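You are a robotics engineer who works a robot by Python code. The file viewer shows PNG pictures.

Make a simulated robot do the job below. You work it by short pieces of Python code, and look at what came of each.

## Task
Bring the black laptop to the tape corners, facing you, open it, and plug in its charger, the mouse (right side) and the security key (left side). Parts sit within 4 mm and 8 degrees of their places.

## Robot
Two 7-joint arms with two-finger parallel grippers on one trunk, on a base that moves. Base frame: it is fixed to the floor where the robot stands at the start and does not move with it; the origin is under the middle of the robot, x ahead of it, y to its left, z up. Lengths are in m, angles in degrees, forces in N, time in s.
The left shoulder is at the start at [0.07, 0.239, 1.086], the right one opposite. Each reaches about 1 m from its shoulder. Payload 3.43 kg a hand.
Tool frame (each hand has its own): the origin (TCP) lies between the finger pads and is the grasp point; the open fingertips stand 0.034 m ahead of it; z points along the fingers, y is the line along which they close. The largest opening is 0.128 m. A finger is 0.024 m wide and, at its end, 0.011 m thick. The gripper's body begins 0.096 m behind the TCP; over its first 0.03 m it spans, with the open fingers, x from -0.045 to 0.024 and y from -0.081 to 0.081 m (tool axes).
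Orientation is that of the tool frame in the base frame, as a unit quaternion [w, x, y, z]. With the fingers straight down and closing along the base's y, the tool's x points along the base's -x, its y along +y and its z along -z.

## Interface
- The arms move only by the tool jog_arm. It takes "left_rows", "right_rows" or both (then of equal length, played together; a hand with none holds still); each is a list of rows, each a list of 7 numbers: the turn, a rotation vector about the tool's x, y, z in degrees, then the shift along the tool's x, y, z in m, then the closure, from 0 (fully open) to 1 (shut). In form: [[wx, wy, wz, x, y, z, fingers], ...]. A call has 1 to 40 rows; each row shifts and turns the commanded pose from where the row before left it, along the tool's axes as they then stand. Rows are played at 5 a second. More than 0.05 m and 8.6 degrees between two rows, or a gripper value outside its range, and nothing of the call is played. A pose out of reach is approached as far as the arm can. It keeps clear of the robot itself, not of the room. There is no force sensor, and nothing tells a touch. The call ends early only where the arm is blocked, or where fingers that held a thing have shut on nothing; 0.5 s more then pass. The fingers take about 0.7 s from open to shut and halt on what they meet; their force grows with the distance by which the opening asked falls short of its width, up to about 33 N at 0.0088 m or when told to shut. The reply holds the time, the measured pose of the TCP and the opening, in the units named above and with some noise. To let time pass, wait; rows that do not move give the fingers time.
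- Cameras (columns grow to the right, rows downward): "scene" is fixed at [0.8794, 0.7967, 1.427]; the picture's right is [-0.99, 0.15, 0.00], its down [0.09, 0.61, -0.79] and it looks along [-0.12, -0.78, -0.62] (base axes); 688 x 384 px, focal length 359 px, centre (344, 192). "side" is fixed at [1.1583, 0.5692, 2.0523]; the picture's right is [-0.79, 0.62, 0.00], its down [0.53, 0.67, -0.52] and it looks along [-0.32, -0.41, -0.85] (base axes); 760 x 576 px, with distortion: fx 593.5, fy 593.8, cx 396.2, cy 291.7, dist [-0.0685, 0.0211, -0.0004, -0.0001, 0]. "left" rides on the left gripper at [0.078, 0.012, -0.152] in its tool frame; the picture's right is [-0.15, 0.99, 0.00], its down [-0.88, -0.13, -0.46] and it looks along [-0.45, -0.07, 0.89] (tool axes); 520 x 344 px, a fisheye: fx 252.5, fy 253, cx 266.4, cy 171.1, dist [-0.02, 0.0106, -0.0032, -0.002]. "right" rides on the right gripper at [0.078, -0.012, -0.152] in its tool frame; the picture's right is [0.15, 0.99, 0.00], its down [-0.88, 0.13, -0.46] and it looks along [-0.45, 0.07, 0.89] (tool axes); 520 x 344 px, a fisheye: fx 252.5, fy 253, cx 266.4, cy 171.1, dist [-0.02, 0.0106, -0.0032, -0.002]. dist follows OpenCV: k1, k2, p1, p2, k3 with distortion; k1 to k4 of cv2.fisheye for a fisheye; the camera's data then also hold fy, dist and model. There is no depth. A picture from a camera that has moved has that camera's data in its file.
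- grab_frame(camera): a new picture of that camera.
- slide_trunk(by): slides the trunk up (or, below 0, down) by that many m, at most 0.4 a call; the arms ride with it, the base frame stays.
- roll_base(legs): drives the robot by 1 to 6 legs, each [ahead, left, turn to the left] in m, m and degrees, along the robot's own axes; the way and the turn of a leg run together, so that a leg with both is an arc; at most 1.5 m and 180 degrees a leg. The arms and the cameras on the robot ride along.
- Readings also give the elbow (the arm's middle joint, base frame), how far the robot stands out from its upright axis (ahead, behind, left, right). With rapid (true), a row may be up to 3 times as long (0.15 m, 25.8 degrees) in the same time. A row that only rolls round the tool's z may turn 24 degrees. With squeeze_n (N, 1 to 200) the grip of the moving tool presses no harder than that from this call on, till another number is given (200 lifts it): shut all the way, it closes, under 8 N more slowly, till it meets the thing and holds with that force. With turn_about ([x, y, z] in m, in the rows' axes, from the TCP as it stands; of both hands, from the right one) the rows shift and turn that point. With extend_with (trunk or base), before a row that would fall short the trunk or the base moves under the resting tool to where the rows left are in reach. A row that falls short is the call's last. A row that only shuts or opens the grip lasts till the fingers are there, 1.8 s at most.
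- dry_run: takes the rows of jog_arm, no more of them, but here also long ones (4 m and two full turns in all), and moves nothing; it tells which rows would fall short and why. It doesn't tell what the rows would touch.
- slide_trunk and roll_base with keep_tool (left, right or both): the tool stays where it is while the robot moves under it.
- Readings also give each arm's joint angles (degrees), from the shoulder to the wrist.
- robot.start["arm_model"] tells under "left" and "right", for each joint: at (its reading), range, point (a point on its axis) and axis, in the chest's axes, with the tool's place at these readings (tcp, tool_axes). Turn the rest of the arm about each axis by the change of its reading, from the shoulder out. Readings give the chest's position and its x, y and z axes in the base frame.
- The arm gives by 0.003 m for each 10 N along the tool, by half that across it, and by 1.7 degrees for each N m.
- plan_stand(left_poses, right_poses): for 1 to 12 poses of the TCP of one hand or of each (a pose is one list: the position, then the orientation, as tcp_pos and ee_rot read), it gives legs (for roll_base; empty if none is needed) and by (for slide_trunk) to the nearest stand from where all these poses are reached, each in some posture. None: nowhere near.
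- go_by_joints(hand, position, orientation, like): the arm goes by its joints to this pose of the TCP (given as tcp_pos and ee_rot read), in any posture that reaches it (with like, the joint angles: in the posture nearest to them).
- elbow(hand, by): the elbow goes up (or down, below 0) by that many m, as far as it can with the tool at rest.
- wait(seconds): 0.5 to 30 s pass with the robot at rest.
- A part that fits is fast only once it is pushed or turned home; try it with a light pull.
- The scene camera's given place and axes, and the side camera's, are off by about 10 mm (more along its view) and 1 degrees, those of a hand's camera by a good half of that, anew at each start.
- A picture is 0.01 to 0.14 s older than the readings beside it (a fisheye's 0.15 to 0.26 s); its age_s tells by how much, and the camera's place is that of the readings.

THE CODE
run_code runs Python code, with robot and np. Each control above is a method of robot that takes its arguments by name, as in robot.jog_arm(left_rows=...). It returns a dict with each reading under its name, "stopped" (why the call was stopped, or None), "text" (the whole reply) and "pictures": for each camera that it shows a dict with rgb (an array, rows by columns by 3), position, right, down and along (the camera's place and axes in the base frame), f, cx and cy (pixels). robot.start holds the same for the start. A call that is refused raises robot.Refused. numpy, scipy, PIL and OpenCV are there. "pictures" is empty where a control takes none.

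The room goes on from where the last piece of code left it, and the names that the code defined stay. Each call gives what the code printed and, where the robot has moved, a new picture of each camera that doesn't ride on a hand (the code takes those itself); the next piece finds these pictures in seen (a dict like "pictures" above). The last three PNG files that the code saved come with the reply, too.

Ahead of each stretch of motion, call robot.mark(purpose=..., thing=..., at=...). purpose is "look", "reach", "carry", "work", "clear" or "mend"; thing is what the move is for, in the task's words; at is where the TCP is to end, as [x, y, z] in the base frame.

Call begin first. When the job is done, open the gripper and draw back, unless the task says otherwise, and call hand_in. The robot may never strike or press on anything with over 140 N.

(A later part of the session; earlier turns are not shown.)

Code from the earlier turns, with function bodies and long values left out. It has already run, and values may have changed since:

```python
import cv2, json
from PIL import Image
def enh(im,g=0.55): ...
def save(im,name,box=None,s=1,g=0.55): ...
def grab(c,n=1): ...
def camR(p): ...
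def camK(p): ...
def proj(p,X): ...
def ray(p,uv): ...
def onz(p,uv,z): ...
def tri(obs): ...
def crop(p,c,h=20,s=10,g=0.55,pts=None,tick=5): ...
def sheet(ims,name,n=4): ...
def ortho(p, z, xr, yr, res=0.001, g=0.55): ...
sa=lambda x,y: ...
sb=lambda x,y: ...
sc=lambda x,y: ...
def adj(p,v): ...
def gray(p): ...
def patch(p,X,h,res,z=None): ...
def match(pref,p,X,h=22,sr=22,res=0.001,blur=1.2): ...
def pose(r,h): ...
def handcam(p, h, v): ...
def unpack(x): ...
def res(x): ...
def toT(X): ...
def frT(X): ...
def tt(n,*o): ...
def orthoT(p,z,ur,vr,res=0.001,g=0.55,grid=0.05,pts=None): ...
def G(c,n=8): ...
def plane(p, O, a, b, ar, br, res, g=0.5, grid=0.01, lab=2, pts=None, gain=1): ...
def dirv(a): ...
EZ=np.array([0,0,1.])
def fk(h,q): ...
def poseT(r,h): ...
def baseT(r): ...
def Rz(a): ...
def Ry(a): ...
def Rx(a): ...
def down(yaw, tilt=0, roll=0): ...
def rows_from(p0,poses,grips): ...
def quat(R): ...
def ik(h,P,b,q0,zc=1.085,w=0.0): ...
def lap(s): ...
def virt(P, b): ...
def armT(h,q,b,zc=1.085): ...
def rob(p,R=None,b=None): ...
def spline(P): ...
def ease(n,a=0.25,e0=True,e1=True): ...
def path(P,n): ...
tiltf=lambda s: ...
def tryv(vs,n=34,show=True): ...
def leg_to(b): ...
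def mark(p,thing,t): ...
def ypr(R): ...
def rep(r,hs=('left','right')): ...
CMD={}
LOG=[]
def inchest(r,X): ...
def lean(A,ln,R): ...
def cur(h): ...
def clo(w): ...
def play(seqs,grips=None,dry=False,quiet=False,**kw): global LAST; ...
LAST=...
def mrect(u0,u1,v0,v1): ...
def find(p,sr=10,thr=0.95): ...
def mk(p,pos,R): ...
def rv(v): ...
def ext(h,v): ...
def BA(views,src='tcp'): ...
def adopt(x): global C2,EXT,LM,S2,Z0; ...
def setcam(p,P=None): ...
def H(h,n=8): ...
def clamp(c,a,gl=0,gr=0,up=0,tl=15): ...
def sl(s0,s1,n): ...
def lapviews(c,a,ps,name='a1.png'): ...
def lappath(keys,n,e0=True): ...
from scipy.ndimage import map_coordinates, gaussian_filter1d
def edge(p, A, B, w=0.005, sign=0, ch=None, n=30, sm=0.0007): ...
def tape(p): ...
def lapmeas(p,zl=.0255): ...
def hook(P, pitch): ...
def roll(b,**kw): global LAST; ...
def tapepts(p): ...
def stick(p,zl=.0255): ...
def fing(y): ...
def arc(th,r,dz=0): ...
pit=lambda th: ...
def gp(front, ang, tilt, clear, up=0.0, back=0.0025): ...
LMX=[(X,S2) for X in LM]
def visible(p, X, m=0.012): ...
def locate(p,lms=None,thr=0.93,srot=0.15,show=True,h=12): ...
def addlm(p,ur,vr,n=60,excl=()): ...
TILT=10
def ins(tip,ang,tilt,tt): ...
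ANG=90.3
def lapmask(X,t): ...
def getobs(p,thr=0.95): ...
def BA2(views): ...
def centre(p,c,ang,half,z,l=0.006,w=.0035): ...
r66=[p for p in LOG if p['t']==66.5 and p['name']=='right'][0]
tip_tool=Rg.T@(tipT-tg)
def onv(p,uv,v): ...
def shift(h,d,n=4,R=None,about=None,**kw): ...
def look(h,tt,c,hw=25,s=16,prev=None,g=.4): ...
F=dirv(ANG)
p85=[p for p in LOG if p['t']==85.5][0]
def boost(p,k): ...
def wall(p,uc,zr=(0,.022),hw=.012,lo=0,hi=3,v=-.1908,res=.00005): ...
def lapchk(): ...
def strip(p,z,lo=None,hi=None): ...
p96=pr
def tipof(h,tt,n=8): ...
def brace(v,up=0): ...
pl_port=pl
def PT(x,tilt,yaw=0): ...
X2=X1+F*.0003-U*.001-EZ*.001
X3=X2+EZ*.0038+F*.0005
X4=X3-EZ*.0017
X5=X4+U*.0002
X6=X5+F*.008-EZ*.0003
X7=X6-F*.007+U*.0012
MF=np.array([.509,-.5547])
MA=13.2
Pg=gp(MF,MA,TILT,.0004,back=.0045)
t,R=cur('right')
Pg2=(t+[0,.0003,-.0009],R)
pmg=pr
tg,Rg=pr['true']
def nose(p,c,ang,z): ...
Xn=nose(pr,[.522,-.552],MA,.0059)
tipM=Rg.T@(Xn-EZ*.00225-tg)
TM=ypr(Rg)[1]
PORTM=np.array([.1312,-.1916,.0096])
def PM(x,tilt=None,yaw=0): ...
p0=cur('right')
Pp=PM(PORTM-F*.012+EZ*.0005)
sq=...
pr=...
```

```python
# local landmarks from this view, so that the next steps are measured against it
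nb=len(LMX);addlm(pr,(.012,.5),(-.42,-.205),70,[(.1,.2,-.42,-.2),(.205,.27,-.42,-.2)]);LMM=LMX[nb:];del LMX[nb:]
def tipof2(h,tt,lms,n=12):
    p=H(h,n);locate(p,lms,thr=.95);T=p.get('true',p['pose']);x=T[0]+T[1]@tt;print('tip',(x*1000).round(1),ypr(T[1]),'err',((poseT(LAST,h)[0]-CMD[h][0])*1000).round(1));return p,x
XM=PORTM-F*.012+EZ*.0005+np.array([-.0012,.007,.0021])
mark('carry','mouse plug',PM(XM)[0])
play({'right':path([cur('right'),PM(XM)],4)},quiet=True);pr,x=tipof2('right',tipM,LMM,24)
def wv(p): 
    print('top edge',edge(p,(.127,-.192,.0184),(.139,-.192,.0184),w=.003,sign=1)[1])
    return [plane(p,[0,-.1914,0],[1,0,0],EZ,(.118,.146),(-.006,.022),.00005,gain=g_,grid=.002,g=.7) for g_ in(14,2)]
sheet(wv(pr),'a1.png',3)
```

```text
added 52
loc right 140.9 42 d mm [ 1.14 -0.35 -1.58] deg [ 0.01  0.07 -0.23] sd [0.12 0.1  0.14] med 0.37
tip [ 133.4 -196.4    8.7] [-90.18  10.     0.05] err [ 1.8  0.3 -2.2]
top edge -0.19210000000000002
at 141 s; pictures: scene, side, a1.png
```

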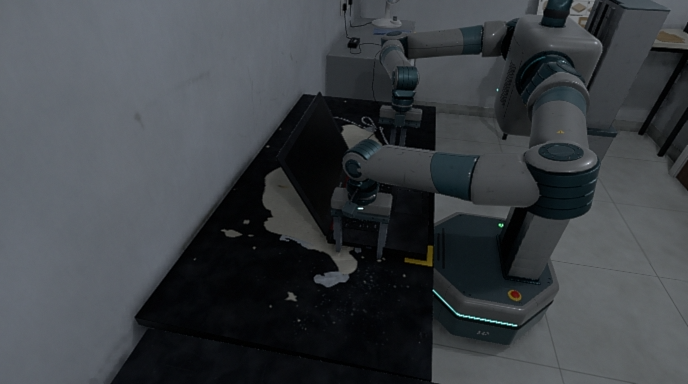

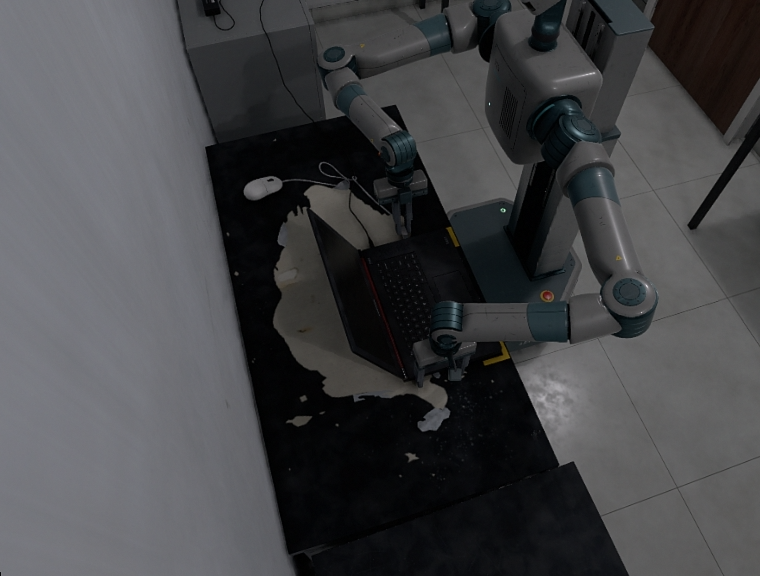

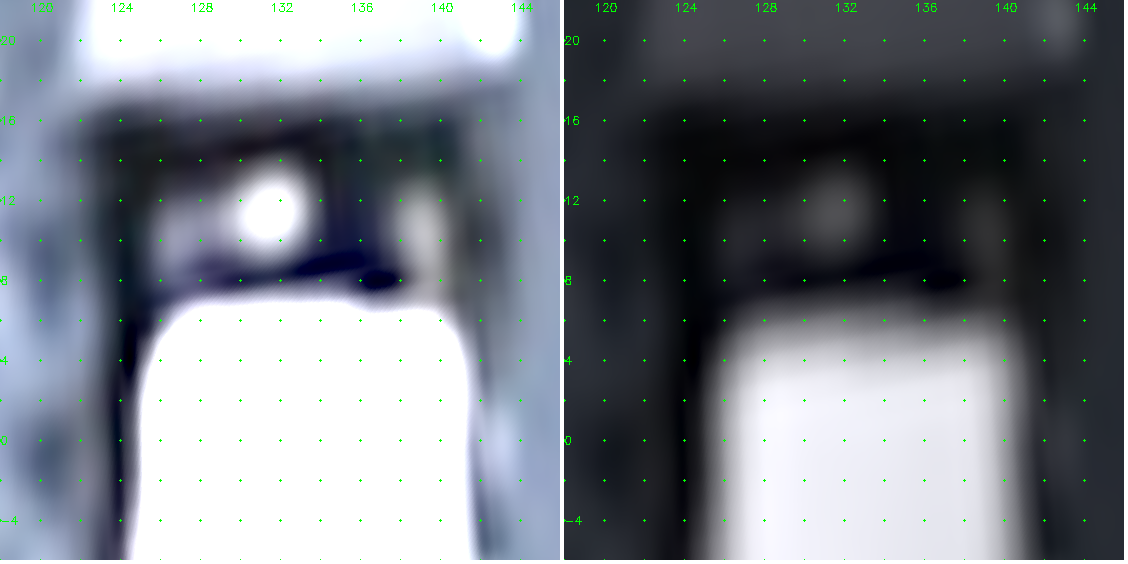

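```python
import inspect
p,x=tipof2('right',tipM,LMM,16)
sheet(wv(p),'a.png',2); save(p,'b.png') if False else None
Image.fromarray(cv2.resize(enh(p['rgb'],.5),None,fx=2,fy=2,interpolation=cv2.INTER_CUBIC)).save('b.png')
```

```text
loc right 140.9 42 d mm [ 1.13 -0.38 -1.55] deg [ 0.03  0.06 -0.25] sd [0.13 0.1  0.14] med 0.37
tip [ 133.4 -196.4    8.7] [-90.2   10.02   0.05] err [ 1.8  0.3 -2.2]
top edge -0.19210000000000002
at 141 s; pictures: a.png, b.png
```

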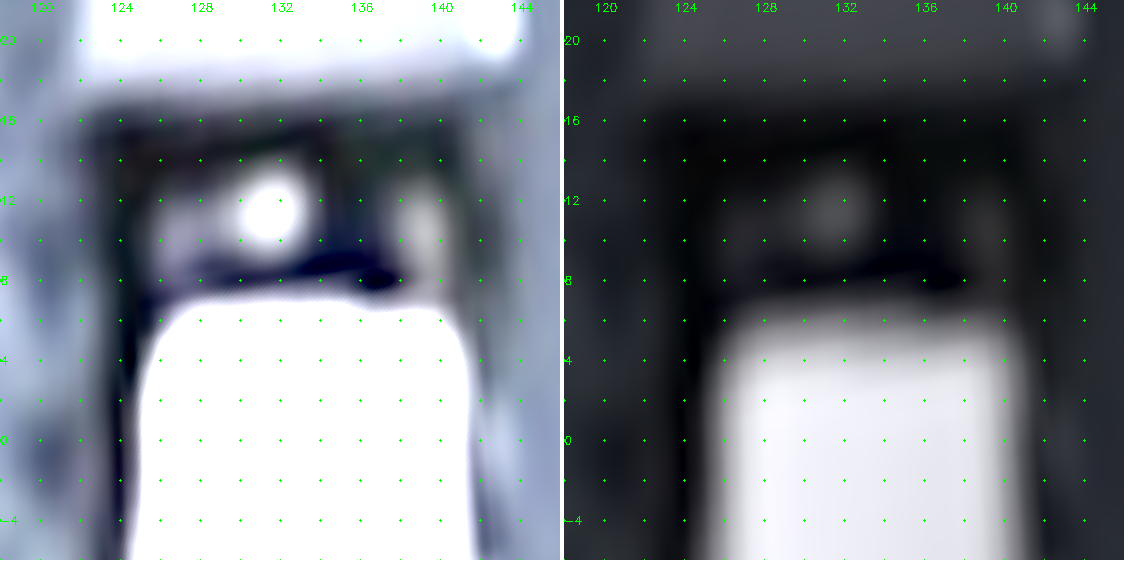

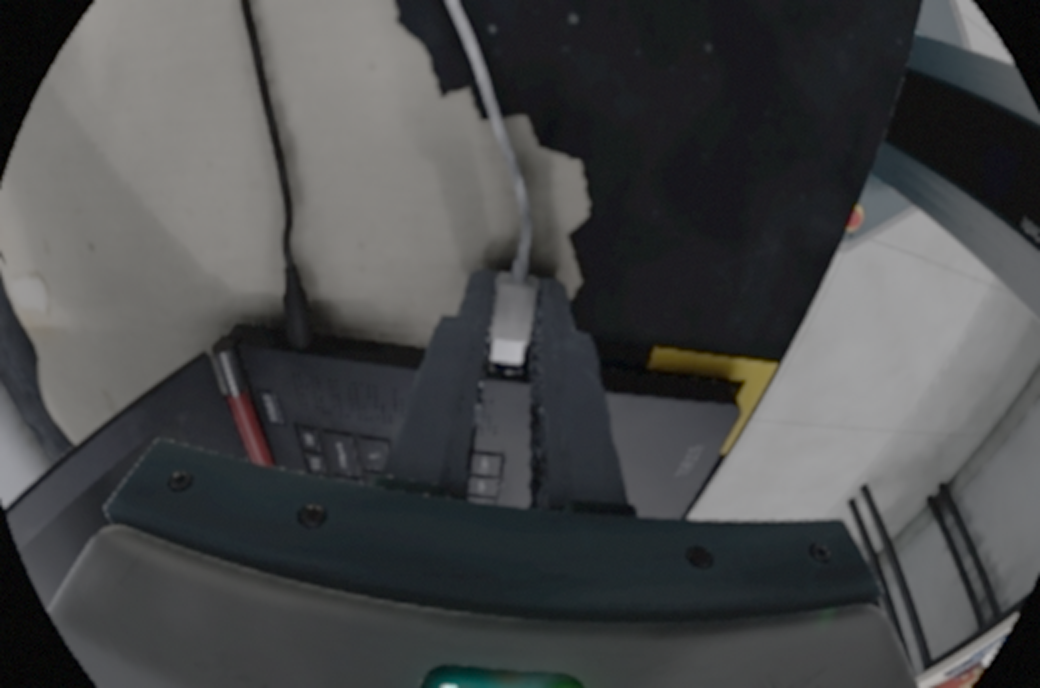

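```python
XM=XM+[-.0004,.0065,.0005]
mark('work','mouse plug',PM(XM+[0,.012,0])[0])
play({'right':path([cur('right'),PM(XM)],4)})
p,x=tipof2('right',tipM,LMM,16)
sheet(wv(p),'a.png',2)
```

```text
t 142.3 stopped None base [-0.3015 -0.3601  0.05  ] chest z 1.0838
right [ 0.1318 -0.2263  0.0444] [-89.67   9.51   0.22] open 0.0148 [81.6, 4.5, -90.6, 111.3, 78.5, -82.8, 16.6] elbow [ 0.19 -0.6   0.27]
   err mm [ 2.  -1.1 -1.6] deg [-0.07 -0.22 -0.01]
{"right joints allow a turn about the tool's z of": [160.0, -190.0]}
loc right 142.3 35 d mm [ 0.16 -0.5  -1.84] deg [ 0.04  0.2  -0.37] sd [0.18 0.12 0.18] med 0.45
tip [ 132.1 -191.7    9.2] [-90.08   9.56   0.02] err [ 2.  -1.1 -1.6]
top edge -0.1922
at 142 s; pictures: scene, side, a.png
```

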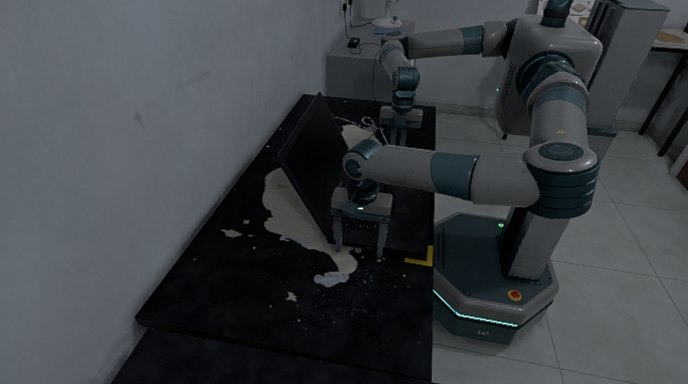

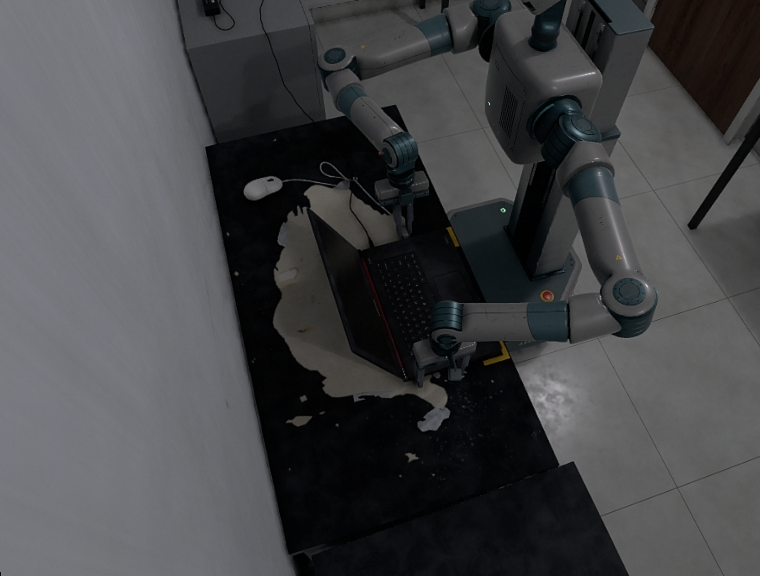

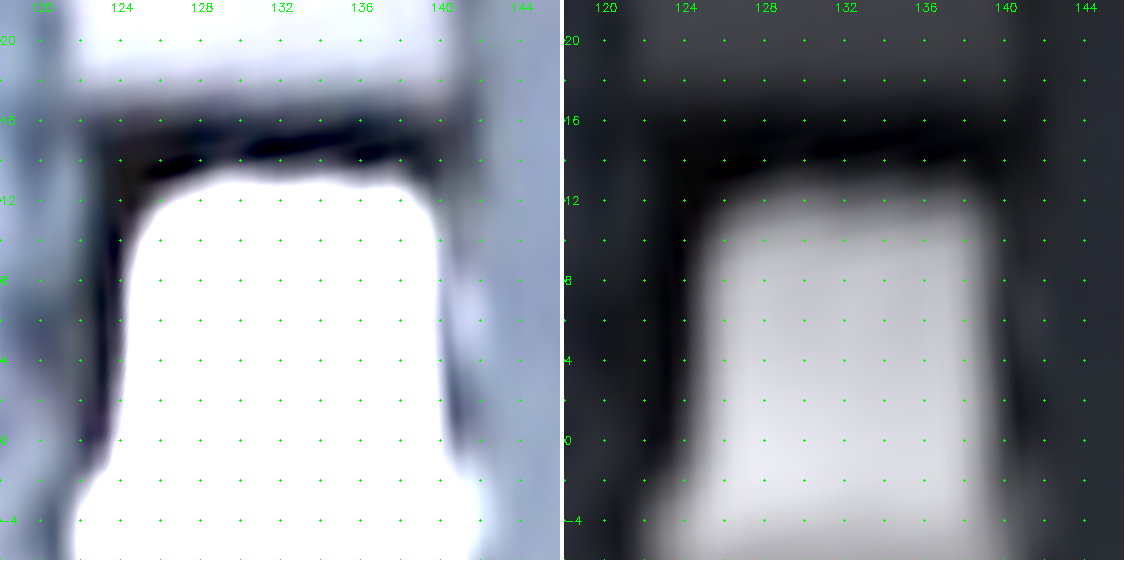

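```python
X1=XM+[.0012,-.0005,-.0006]; XM=X1+[0,.007,0]
play({'right':path([cur('right'),PM(X1)],2)+path([PM(X1),PM(XM)],5),'left':[cur('left')]*2+path([cur('left'),brace(.185)],5)})
p,x=tipof2('right',tipM,LMM,16)
sheet(wv(p),'a.png',2)
```

```text
t 143.8 stopped None base [-0.3015 -0.36    0.05  ] chest z 1.0842
right [ 0.1321 -0.2247  0.0443] [-89.59   8.18   0.14] open 0.0148 [81.8, 3.8, -90.7, 110.2, 79.3, -83.6, 16.0] elbow [ 0.19 -0.59  0.27]
   err mm [ 1.2 -5.9 -1.1] deg [-1.4  -0.14  0.09]
left [0.1791 0.2026 0.0377] [90.71 -0.67 -0.05] open 0.0898 [108.1, 81.1, -120.0, 105.3, -91.3, 77.7, 114.4] elbow [-0.14  0.3   0.35]
   err mm [1.2 5.6 0.3] deg [ 0.67 -0.04  0.41]
{"left joints allow a turn about the tool's z of": [280.0, -50.0], "right joints allow a turn about the tool's z of": [170.0, -190.0]}
loc right 143.8 33 d mm [ 0.61 -1.19 -1.95] deg [ 0.22  0.09 -0.08] sd [0.16 0.17 0.19] med 0.47
tip [ 132.7 -191.4    8.3] [-89.68   8.4    0.04] err [ 1.2 -5.9 -1.1]
top edge -0.1922
at 144 s; pictures: scene, side, a.png
```

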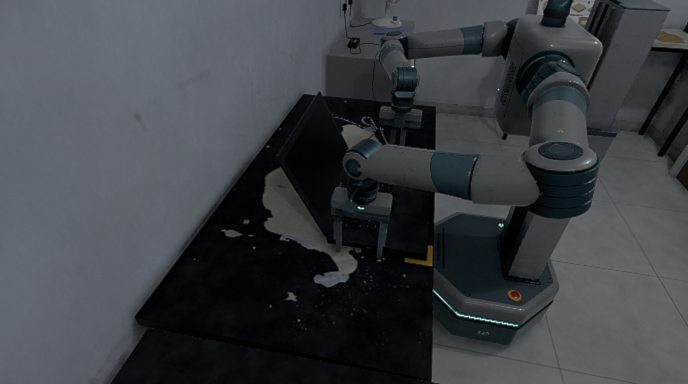

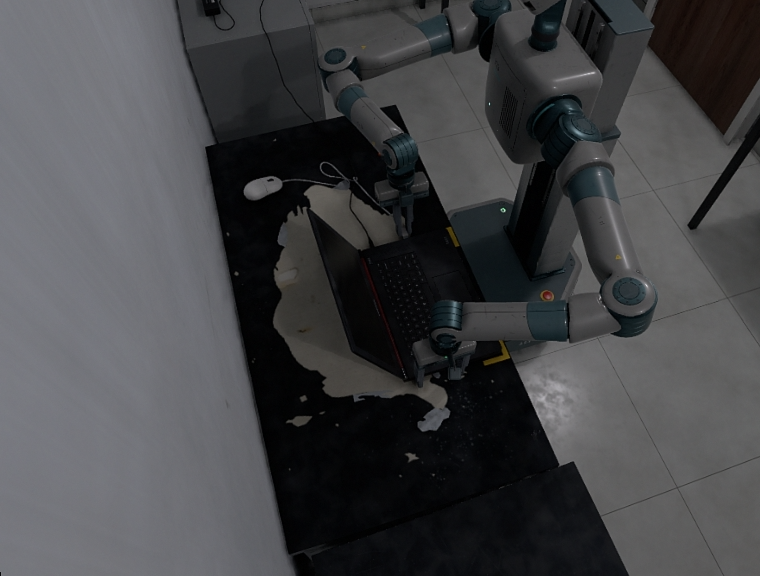

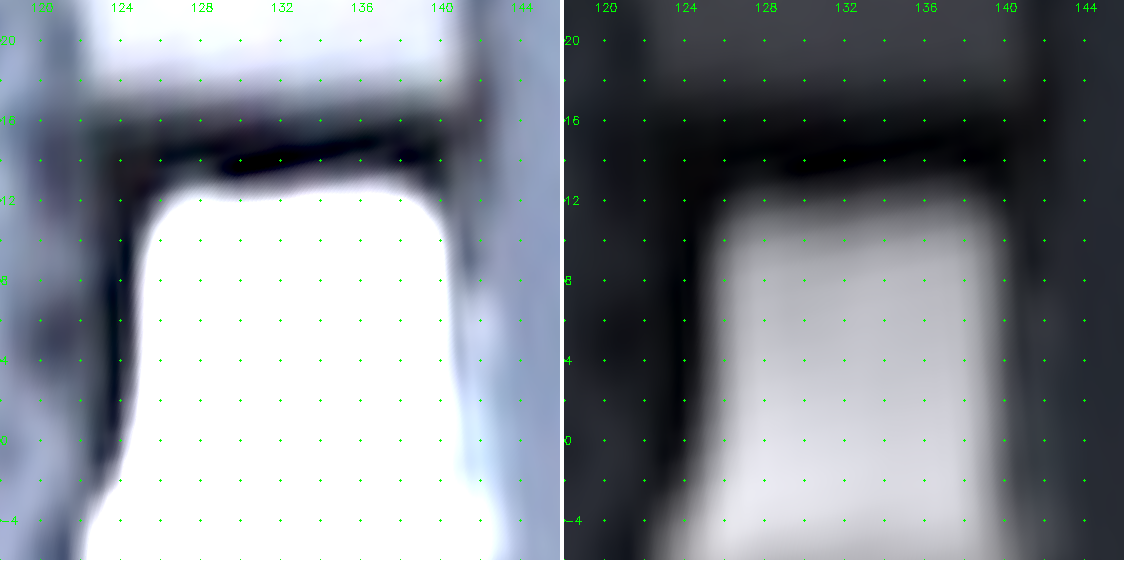

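```python
XM=XM+[.0002,.004,.0006]
play({'right':path([cur('right'),PM(XM,TM+1.2)],4),'left':path([cur('left'),brace(.183)],4)})
p,x=tipof2('right',tipM,LMM,16)
sheet(wv(p),'a.png',2)
```

```text
t 144.9 stopped None base [-0.3015 -0.3601  0.05  ] chest z 1.0841
right [ 0.1323 -0.2246  0.0441] [-89.76   8.4    0.  ] open 0.0148 [81.7, 3.8, -90.7, 110.0, 79.4, -83.6, 16.0] elbow [ 0.19 -0.59  0.27]
   err mm [ 1.2 -9.2 -1.2] deg [-2.38 -0.01 -0.06]
left [0.1791 0.2025 0.0378] [90.87 -1.08 -0.06] open 0.0898 [108.0, 81.1, -119.9, 105.4, -91.7, 77.8, 114.7] elbow [-0.14  0.3   0.35]
   err mm [1.1 7.5 0.4] deg [ 1.08 -0.05  0.57]
{"left joints allow a turn about the tool's z of": [280.0, -50.0], "right joints allow a turn about the tool's z of": [170.0, -190.0]}
loc right 144.9 33 d mm [ 0.81 -1.31 -1.55] deg [-0.04  0.22  0.02] sd [0.16 0.12 0.16] med 0.5
tip [ 133.  -191.5    8.5] [-89.77   8.36  -0.23] err [ 1.2 -9.2 -1.2]
top edge -0.1922
at 145 s; pictures: scene, side, a.png
```

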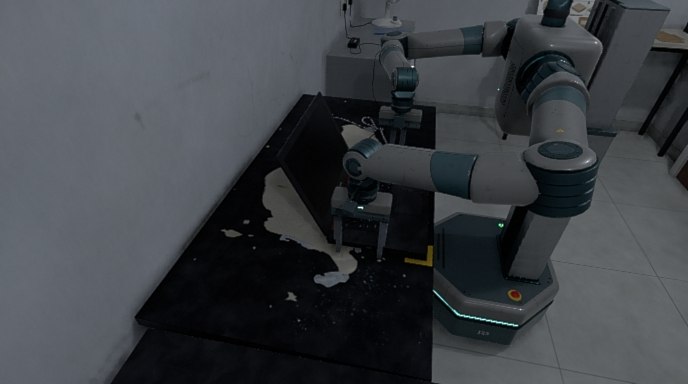

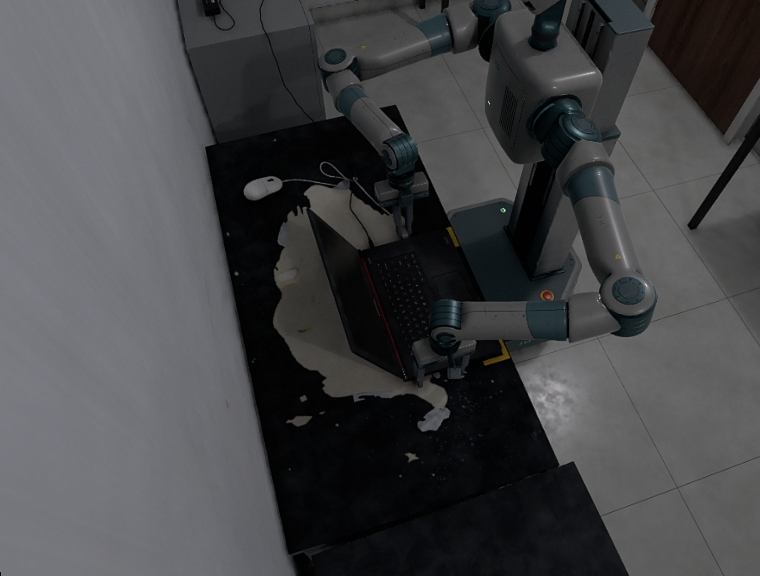

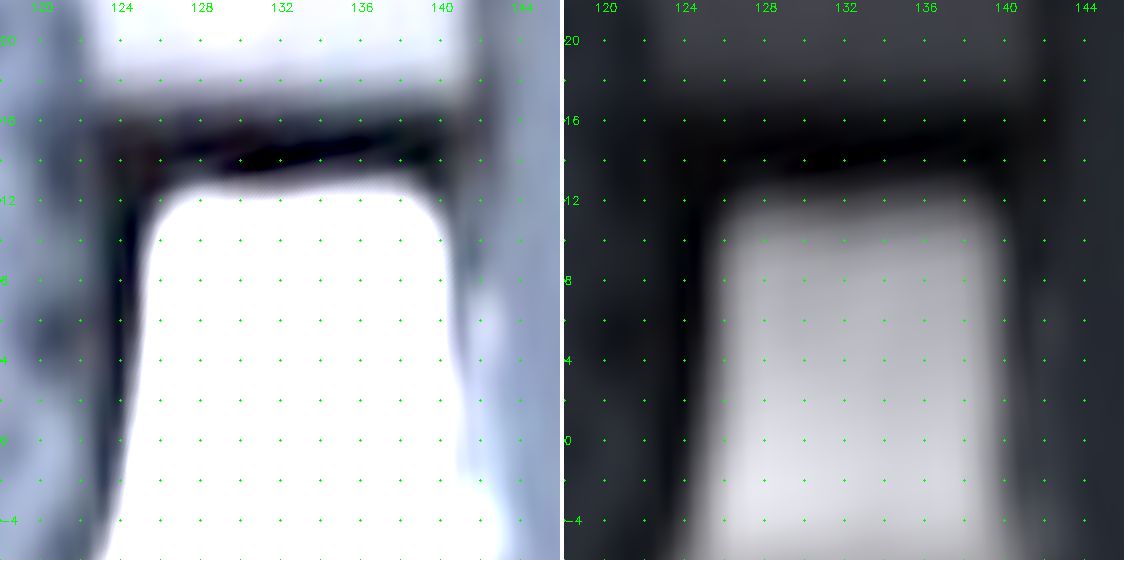

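```python
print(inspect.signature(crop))
ims=[]
for q in LOG[-4:]:
    a=q['rgb'][120:215,225:290]
    ims.append(cv2.resize(enh(a,.6),None,fx=6,fy=6,interpolation=cv2.INTER_CUBIC))
sheet(ims,'a.png',4)
```

```text
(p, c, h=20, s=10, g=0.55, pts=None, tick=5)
at 145 s; pictures: a.png
```

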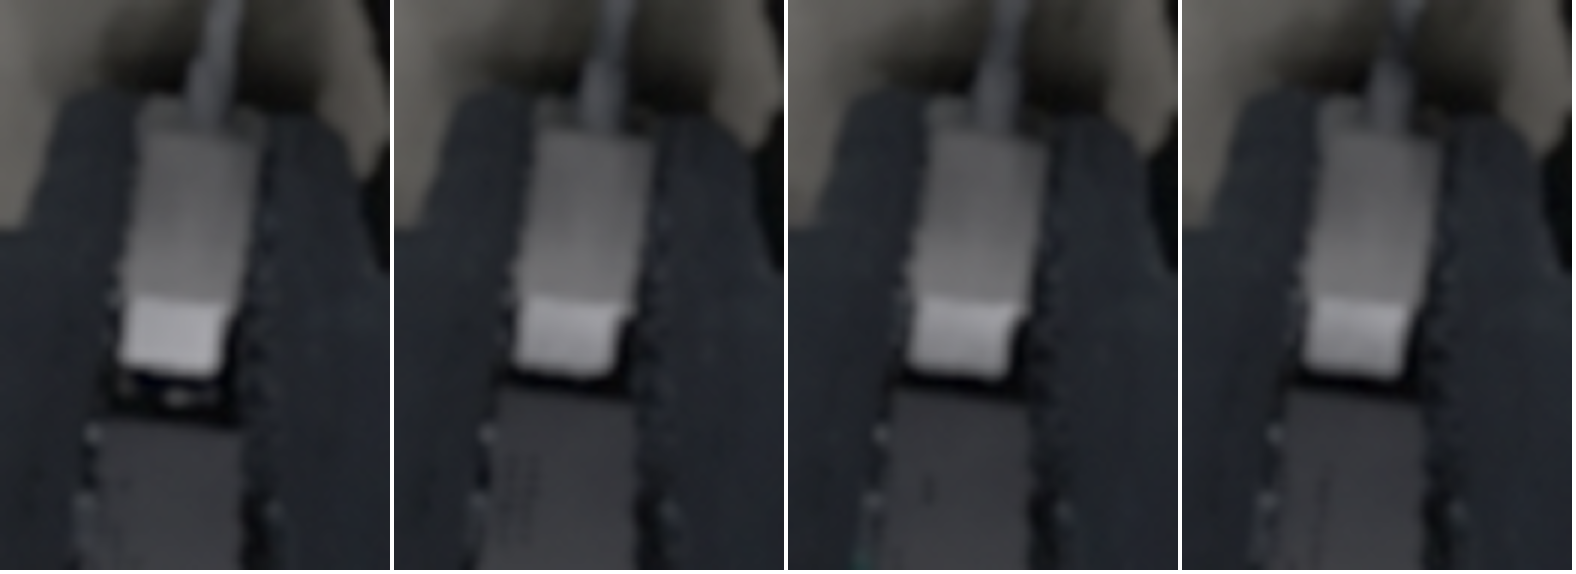

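```python
import matplotlib
```

```text
Traceback (most recent call last):
  File "code85", line 2, in <module>
    import matplotlib
ModuleNotFoundError: No module named 'matplotlib'
at 145 s; pictures: none, as the robot has not moved
```

```python
def prof(p,us,zs,v=-.1914):
    Z,Uu=np.meshgrid(zs,us,indexing='ij')
    uv=proj(p,frT(np.c_[Uu.ravel(),np.full(Uu.size,v),Z.ravel()]))
    return map_coordinates(gray(p),[uv[:,1],uv[:,0]],order=3).reshape(Z.shape)
zs=np.arange(.022,-.001,-.001);us=np.arange(.129,.1371,.0005)
np.set_printoptions(linewidth=220,suppress=True)
print((zs*1000).round(0))
for q in LOG[-7:]:
    T=q.get('true',q['pose']);print(q['name'],q['t'],((T[0]+T[1]@tipM)*1000).round(1),toT(q['position']).round(3));print(prof(q,us,zs).mean(1).round(1))
us=np.arange(.122,.1441,.001);print(us*1000)
for q in LOG[-3:]: print(prof(q,us,np.array([.006,.007,.008])).mean(0).round(1))
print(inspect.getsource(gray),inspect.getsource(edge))
```

```text
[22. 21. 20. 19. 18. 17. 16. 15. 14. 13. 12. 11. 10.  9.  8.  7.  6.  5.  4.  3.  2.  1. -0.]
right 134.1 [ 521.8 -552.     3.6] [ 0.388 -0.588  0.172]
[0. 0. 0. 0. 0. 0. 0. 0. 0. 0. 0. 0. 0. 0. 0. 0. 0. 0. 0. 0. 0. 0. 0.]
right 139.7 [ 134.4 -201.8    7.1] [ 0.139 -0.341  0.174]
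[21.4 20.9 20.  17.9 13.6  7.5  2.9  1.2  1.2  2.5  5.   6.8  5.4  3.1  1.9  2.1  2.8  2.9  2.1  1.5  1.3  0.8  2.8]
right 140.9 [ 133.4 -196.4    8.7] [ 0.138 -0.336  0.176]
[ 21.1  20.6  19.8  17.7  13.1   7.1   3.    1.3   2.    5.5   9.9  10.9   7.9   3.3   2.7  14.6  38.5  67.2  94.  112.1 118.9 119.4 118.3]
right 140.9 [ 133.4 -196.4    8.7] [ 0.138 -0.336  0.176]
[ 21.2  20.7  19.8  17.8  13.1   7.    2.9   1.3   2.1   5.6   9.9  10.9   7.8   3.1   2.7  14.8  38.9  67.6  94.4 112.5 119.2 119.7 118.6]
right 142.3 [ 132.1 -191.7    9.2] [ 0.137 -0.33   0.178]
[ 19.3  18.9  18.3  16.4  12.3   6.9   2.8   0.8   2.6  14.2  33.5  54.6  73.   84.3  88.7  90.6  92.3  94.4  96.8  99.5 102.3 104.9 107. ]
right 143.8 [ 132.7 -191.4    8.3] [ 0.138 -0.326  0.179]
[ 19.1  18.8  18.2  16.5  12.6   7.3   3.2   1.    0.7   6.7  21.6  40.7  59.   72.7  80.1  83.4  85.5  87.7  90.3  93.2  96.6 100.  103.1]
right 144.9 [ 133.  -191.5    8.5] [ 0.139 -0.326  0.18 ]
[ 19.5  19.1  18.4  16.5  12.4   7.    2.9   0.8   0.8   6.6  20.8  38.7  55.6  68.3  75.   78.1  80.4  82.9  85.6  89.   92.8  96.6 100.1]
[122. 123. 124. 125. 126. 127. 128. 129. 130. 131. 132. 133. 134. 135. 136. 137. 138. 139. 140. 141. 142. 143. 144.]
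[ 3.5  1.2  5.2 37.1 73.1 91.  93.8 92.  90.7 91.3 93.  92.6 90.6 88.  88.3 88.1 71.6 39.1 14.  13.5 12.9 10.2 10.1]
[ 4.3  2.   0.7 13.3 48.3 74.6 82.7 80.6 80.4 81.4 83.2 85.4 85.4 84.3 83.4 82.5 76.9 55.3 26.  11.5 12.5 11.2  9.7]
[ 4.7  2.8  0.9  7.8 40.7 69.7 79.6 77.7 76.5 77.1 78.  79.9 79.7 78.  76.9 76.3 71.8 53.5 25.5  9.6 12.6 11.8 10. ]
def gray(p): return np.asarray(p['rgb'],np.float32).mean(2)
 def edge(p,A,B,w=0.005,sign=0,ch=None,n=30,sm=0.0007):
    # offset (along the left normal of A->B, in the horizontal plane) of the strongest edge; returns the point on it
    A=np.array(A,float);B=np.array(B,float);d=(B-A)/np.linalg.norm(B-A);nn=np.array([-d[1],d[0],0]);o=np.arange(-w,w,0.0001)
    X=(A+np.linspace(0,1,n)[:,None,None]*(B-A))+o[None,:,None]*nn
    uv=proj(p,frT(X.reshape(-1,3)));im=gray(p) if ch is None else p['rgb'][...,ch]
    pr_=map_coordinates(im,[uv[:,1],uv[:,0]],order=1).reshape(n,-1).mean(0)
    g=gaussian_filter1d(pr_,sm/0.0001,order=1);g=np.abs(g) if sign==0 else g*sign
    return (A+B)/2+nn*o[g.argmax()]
at 145 s; pictures: none, as the robot has not moved
```

```python
def ntop(p):
    zs=np.arange(.022,.004,-.0001);a=prof(p,np.arange(.129,.1371,.0005),zs).mean(1)
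    top=zs[np.argmax(a<a[10]/2)];b=a.copy();b[zs>.0148]=0;nt=zs[np.argmax(b>np.interp(.007,zs[::-1],a[::-1])/2)]
    us=np.arange(.122,.144,.0001);c=prof(p,us,np.array([.007,.008])).mean(0);k=np.where(c>c[80:140].mean()/2)[0]
    print('lap top %.2f nose top %.2f  u %.2f w %.2f'%(top*1e3,nt*1e3,(us[k[0]]+us[k[-1]])*500,(us[k[-1]]-us[k[0]])*1e3))
for q in LOG[-3:]: ntop(q)
XM=XM+[0,-.001,.0017]
play({'right':path([cur('right'),PM(XM,TM+1.8)],4)})
p,x=tipof2('right',tipM,LMM,16);ntop(p)
sheet(wv(p),'a.png',2)
```

```text
lap top 17.40 nose top 11.40  u 132.05 w 13.50
lap top 17.30 nose top 10.90  u 132.65 w 13.50
lap top 17.40 nose top 10.90  u 132.75 w 13.50
t 145.8 stopped None base [-0.3014 -0.36    0.05  ] chest z 1.0841
right [ 0.1325 -0.2249  0.0438] [-89.59   8.81   0.02] open 0.0148 [81.6, 4.1, -90.6, 110.4, 79.1, -83.2, 15.9] elbow [ 0.19 -0.6   0.27]
   err mm [ 1.4 -8.2 -2.8] deg [-2.57 -0.04  0.1 ]
{"right joints allow a turn about the tool's z of": [170.0, -190.0]}
loc right 145.8 35 d mm [ 0.58 -1.19 -1.47] deg [-0.04  0.08 -0.15] sd [0.15 0.11 0.15] med 0.33
tip [ 133.1 -191.5    8.5] [-89.76   8.77  -0.06] err [ 1.4 -8.2 -2.8]
lap top 17.50 nose top 10.90  u 132.80 w 13.40
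top edge -0.19210000000000002
at 146 s; pictures: scene, side, a.png
```

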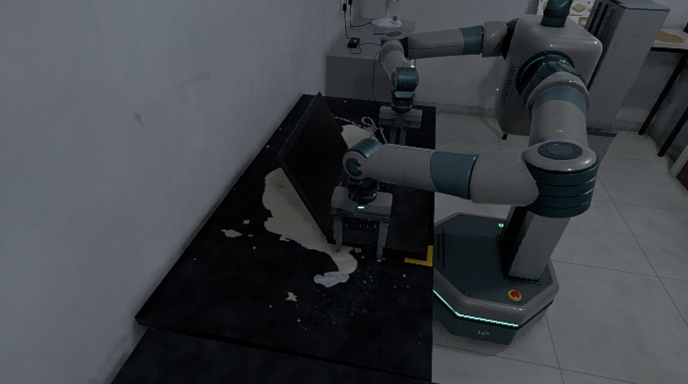

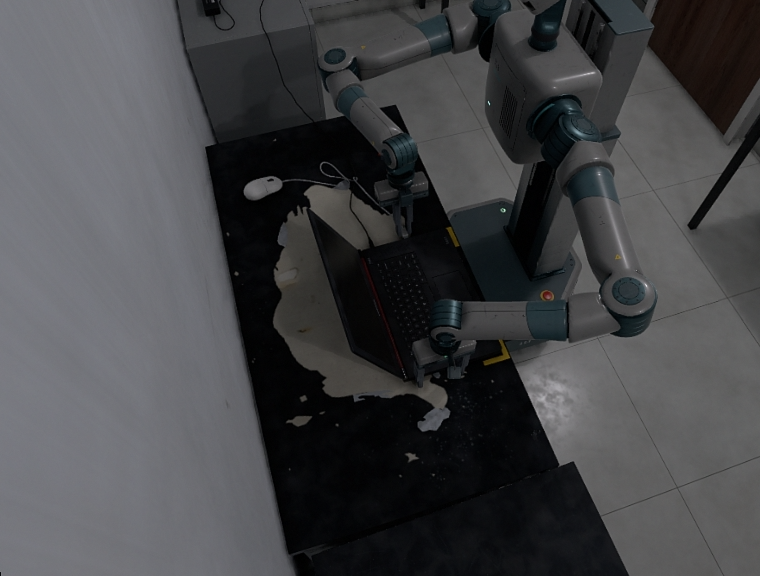

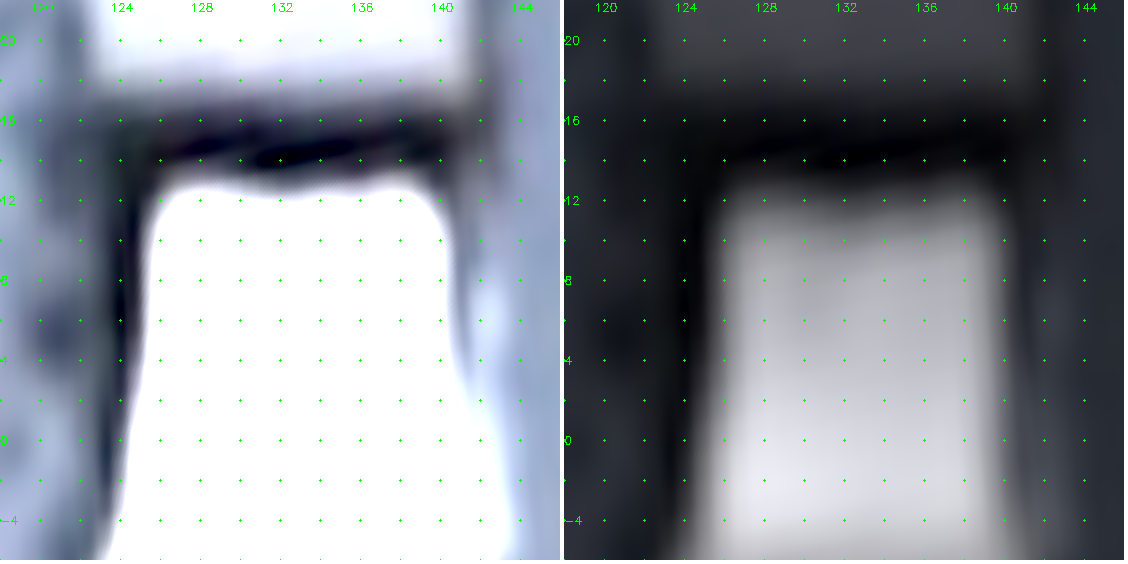

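```python
XM=XM+[0,-.0045,0]
play({'right':path([cur('right'),PM(XM,TM+1.4)],4),'left':path([cur('left'),brace(.1865)],4)})
p,x=tipof2('right',tipM,LMM,16);ntop(p)
ims=wv(p)
sheet(ims,'a.png',2)
q=[q for q in LOG if q['name']=='right' and abs(q['t']-139.7)<.1][0]
sheet([plane(q,[0,-.1914,0],[1,0,0],EZ,(.118,.146),(-.006,.022),.00005,gain=14,grid=.002,g=.7),plane(pl_port,[0,.192,0],[1,0,0],EZ,(.144,.172),(-.006,.022),.00005,gain=10,grid=.002,g=.7)],'b.png',2)
```

```text
t 146.9 stopped None base [-0.3015 -0.36    0.05  ] chest z 1.0841
right [ 0.1307 -0.2274  0.0426] [-89.51   9.67   0.21] open 0.0148 [81.4, 4.6, -90.5, 110.9, 78.5, -82.7, 16.0] elbow [ 0.19 -0.6   0.27]
   err mm [-0.4 -6.4 -4.3] deg [-1.31 -0.22  0.15]
left [0.1791 0.2027 0.0377] [90.87 -0.48  0.08] open 0.0898 [107.9, 81.2, -119.8, 105.2, -91.2, 77.7, 114.3] elbow [-0.14  0.3   0.35]
   err mm [1.2 4.2 0.3] deg [0.48 0.09 0.57]
{"left joints allow a turn about the tool's z of": [280.0, -50.0], "right joints allow a turn about the tool's z of": [170.0, -190.0]}
loc right 146.9 35 d mm [ 2.51  0.8  -0.59] deg [-0.16  0.14 -0.25] sd [0.15 0.14 0.18] med 0.43
tip [ 133.2 -191.5    8.6] [-89.78   9.51   0.07] err [-0.4 -6.4 -4.3]
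lap top 17.60 nose top 11.00  u 133.00 w 13.40
top edge -0.192
at 147 s; pictures: scene, side, a.png, b.png
```

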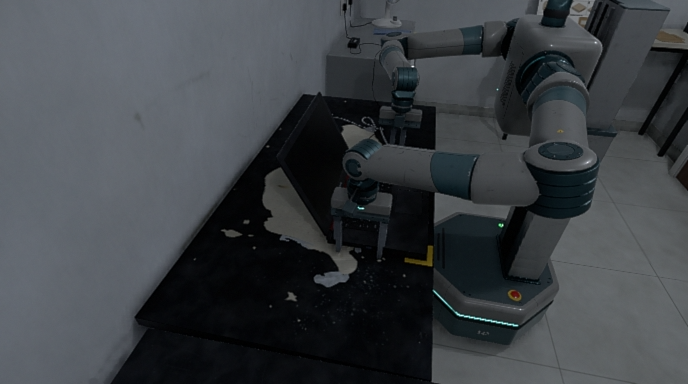

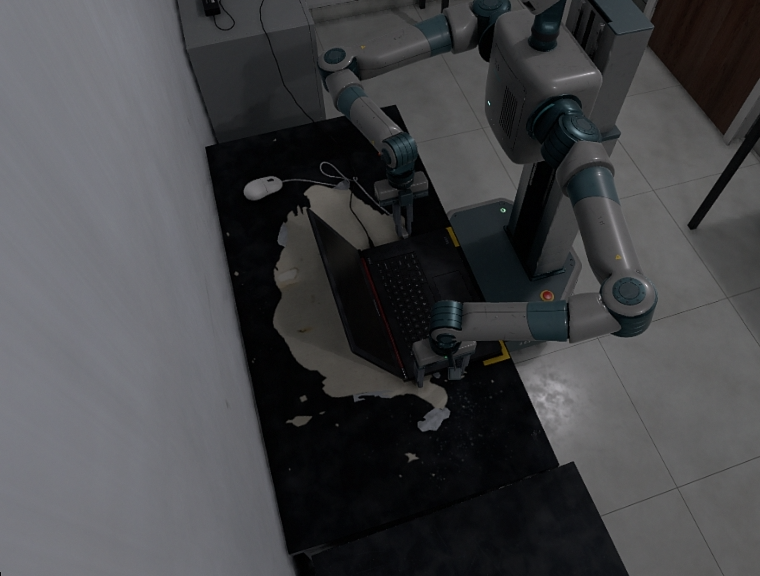

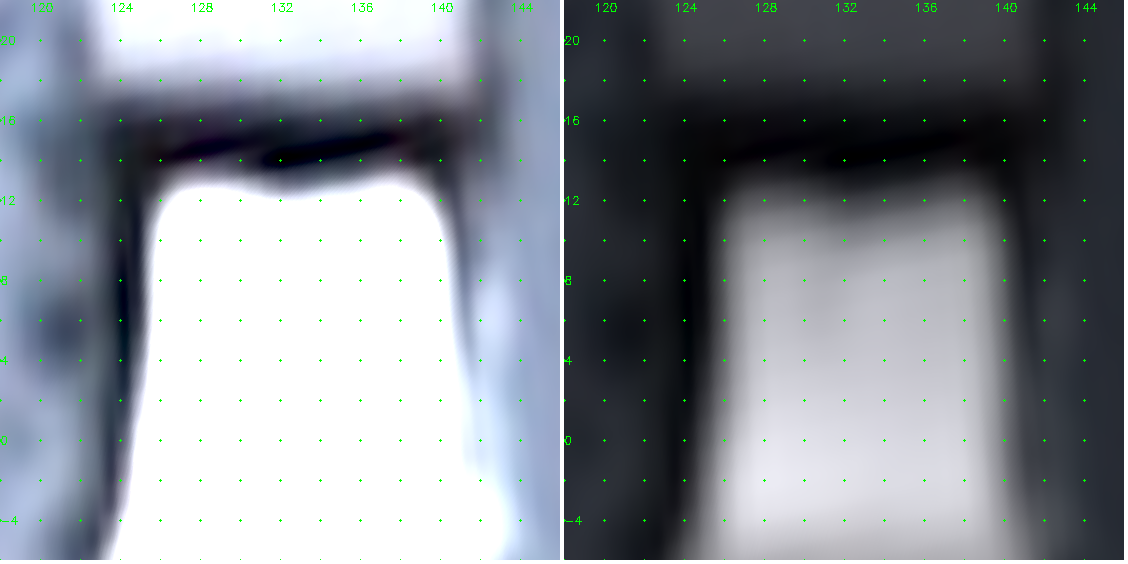

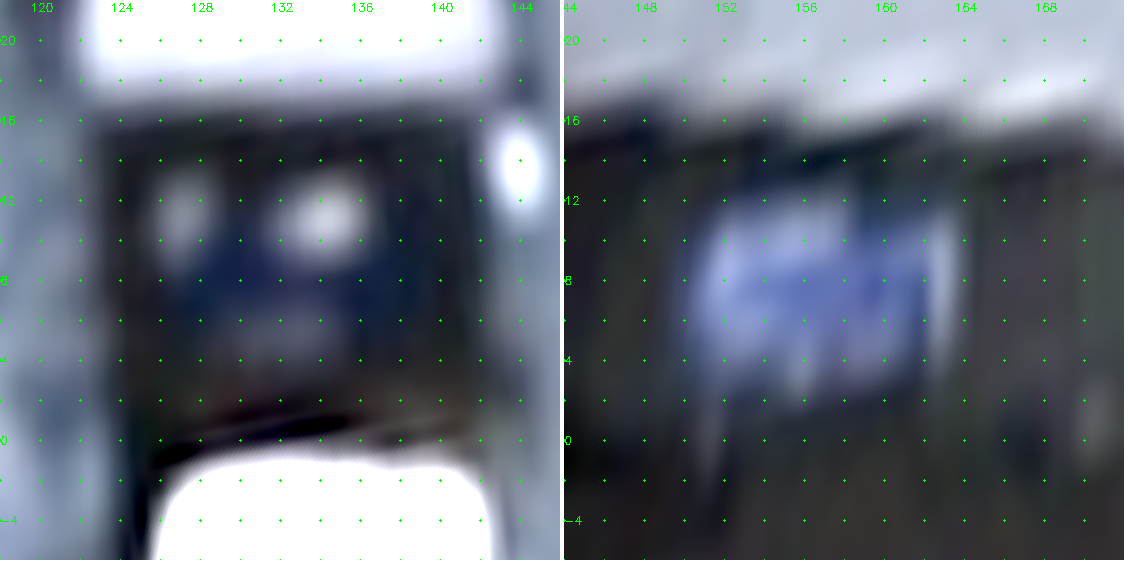

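```python
XM=XM+[0,-.002,0]
play({'right':path([cur('right'),PM(XM,TM+1.0)],3),'left':path([cur('left'),brace(.188)],3)})
p,x=tipof2('right',tipM,LMM,16);ntop(p);print(XM)
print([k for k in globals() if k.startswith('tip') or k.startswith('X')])
```

```text
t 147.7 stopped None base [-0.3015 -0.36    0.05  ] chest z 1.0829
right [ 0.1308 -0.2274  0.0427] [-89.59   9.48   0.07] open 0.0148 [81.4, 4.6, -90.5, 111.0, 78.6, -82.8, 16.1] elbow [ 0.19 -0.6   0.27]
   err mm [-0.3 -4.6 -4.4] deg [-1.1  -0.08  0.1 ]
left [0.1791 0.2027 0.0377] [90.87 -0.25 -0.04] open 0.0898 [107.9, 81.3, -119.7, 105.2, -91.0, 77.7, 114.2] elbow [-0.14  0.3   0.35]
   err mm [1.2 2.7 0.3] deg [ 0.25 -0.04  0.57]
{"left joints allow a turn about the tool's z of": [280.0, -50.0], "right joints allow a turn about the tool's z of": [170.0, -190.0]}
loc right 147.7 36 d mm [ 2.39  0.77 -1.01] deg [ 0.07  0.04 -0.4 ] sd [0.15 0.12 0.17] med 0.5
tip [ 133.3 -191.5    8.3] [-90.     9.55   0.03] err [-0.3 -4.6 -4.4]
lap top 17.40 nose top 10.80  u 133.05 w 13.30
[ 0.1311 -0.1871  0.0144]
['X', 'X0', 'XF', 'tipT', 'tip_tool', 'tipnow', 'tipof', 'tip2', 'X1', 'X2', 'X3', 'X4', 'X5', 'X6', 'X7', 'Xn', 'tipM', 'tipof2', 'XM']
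at 148 s; pictures: scene, side
```

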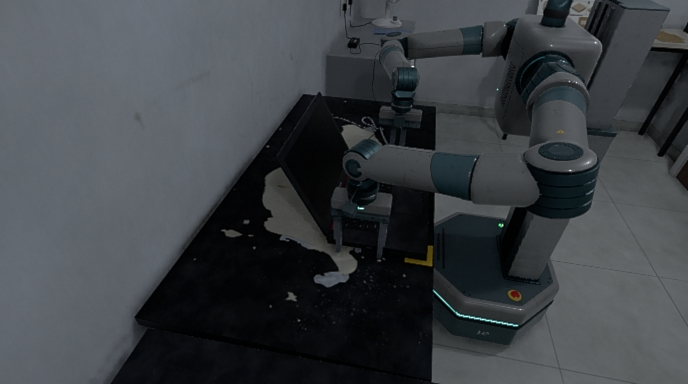

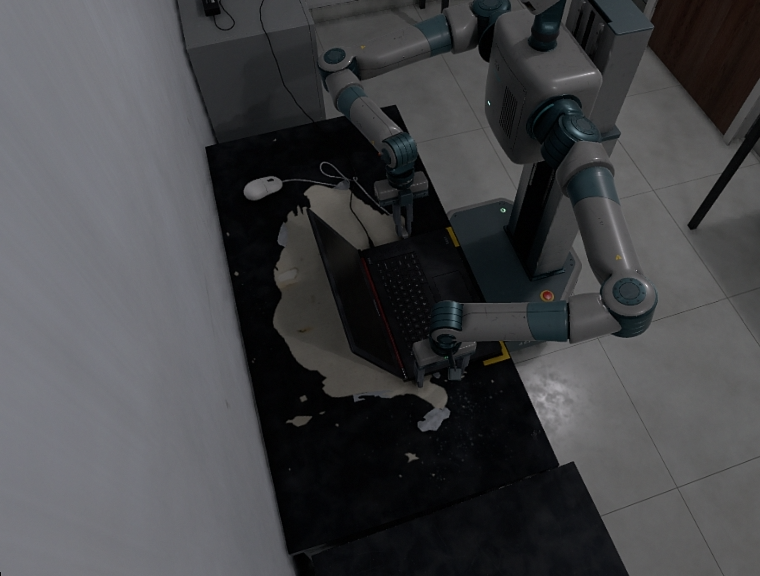

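```python
print(tip_tool, X2,X3,X4,X5,X6,X7,Xn)
for q in LOG:
    if q['name']=='right' and 'true' in q and 80<q['t']<131:
        T=q['true'];x=T[0]+T[1]@tip_tool
        if abs(x[1]+.19)<.02: print(q['t'],(x*1000).round(1),ypr(T[1]),q['open'])
```

```text
[-0.0278  0.0003  0.0362] [ 0.2277 -0.1857  0.0084] [ 0.2277 -0.1852  0.0122] [ 0.2277 -0.1852  0.0105] [ 0.2279 -0.1852  0.0105] [ 0.2279 -0.1772  0.0102] [ 0.2291 -0.1842  0.0102] [ 0.5218 -0.552   0.0059]
85.5 [ 224.3 -205.7   13. ] [-89.57  10.97  -0.42] 0.0133
86.7 [ 226.4 -193.4   10.3] [-89.62  10.68  -0.48] 0.0133
87.7 [ 226.3 -188.    10.5] [-89.51   9.96  -0.59] 0.0133
89.4 [ 226.4 -187.9    7.9] [-89.54   9.74  -0.57] 0.0133
90.9 [ 226.8 -188.     7.5] [-89.97   9.77  -0.45] 0.0133
91.7 [ 226.7 -187.8    7.3] [-90.     9.46  -0.44] 0.0133
93.5 [ 226.8 -187.9    7.4] [-90.01   9.68  -0.32] 0.0133
94.4 [ 226.8 -188.1    8.9] [-89.96  10.34  -0.3 ] 0.0133
95.4 [ 226.9 -187.9    8.5] [-90.05   9.85  -0.31] 0.0133
96.6 [ 226.5 -195.5    9.5] [-90.06  10.75  -0.21] 0.0133
98.3 [ 226.4 -187.8    7.3] [-90.04   9.81  -0.25] 0.0133
99.1 [ 226.6 -187.8    7.3] [-89.98   9.27  -0.41] 0.0133
99.9 [ 227.4 -186.1    7.8] [-90.05   9.26  -0.47] 0.0133
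101.8 [ 226.9 -186.     7.3] [-90.12   9.91  -0.15] 0.0133
102.9 [ 228.  -186.1    6.3] [-89.84   9.95  -0.52] 0.0133
107.0 [ 226.4 -190.2    8. ] [-90.04  10.43  -0.06] 0.0133
108.5 [ 228.  -185.9    7.7] [-90.07  10.21  -0.04] 0.0133
109.8 [ 228.  -185.8    7.4] [-90.13   8.66  -0.29] 0.0133
111.7 [ 226.8 -185.8    8. ] [-89.94   1.04  -0.01] 0.0133
112.3 [ 226.8 -185.8    7.8] [-89.98   0.72  -0.04] 0.0133
113.1 [ 227.2 -185.7    8.1] [-89.99   0.51   0.01] 0.0132
113.6 [ 227.  -185.7    7.9] [-89.98   0.58   0.08] 0.0132
114.9 [ 227.1 -185.6    8.5] [-89.8    5.34   0.02] 0.0132
115.9 [ 227.  -185.5    9.1] [-90.01   9.37   0.11] 0.0132
116.7 [ 227.1 -185.5    8.6] [-90.29   8.89   0.19] 0.0132
117.2 [ 227.2 -185.6    8.7] [-90.17   9.05   0.53] 0.0132
118.2 [ 227.1 -185.5    8.7] [-89.5    8.85  -0.3 ] 0.0132
118.9 [ 227.8 -185.6    8.5] [-89.21   8.77  -0.62] 0.0132
120.1 [ 227.9 -185.5    9. ] [-90.01   9.84  -0.06] 0.0132
121.3 [ 227.9 -176.5    8.3] [-89.95   9.42   0.02] 0.0093
122.4 [ 228.  -175.5    8.4] [-89.96   9.49  -0.01] 0.0093
124.0 [ 226.5 -180.6    8. ] [-89.92  10.15  -0.06] 0.0171
125.7 [ 227.6 -179.9    8.2] [-89.79   9.87  -0.02] 0.0091
127.0 [ 227.1 -181.3    8.2] [-89.64  10.79   0.06] 0.0091
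at 148 s; pictures: none, as the robot has not moved
```

```python
XM=np.array([.1309,-.1755,.0140])
play({'right':path([cur('right'),PM(XM,TM+2.5)],7),'left':path([cur('left'),brace(.180)],7)})
p,x=tipof2('right',tipM,LMM,16);ntop(p)
sheet([cv2.resize(enh(q['rgb'][120:215,225:290],.6),None,fx=6,fy=6,interpolation=cv2.INTER_CUBIC) for q in LOG[-2:]],'a.png',4)
```

```text
t 149.3 stopped None base [-0.3015 -0.3601  0.05  ] chest z 1.0841
right [ 0.1311 -0.227   0.0431] [-89.45   8.95  -0.15] open 0.0148 [81.4, 4.1, -90.4, 110.2, 79.2, -83.3, 15.6] elbow [ 0.19 -0.6   0.27]
   err mm [  0.1 -14.9  -2.7] deg [-3.13  0.13  0.28]
left [0.1791 0.2024 0.0379] [90.87 -1.31  0.06] open 0.0898 [107.7, 81.0, -119.6, 105.6, -92.0, 78.0, 115.0] elbow [-0.14  0.3   0.35]
   err mm [ 1.2 10.4  0.5] deg [1.3  0.07 0.57]
{"left joints allow a turn about the tool's z of": [280.0, -50.0], "right joints allow a turn about the tool's z of": [170.0, -190.0]}
loc right 149.3 34 d mm [ 2.46  0.91 -0.92] deg [-0.02  0.13 -0.3 ] sd [0.17 0.11 0.16] med 0.43
tip [ 133.3 -191.3    8.5] [-89.77   8.93  -0.29] err [  0.1 -14.9  -2.7]
lap top 17.50 nose top 11.10  u 132.95 w 13.30
at 149 s; pictures: scene, side, a.png
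```

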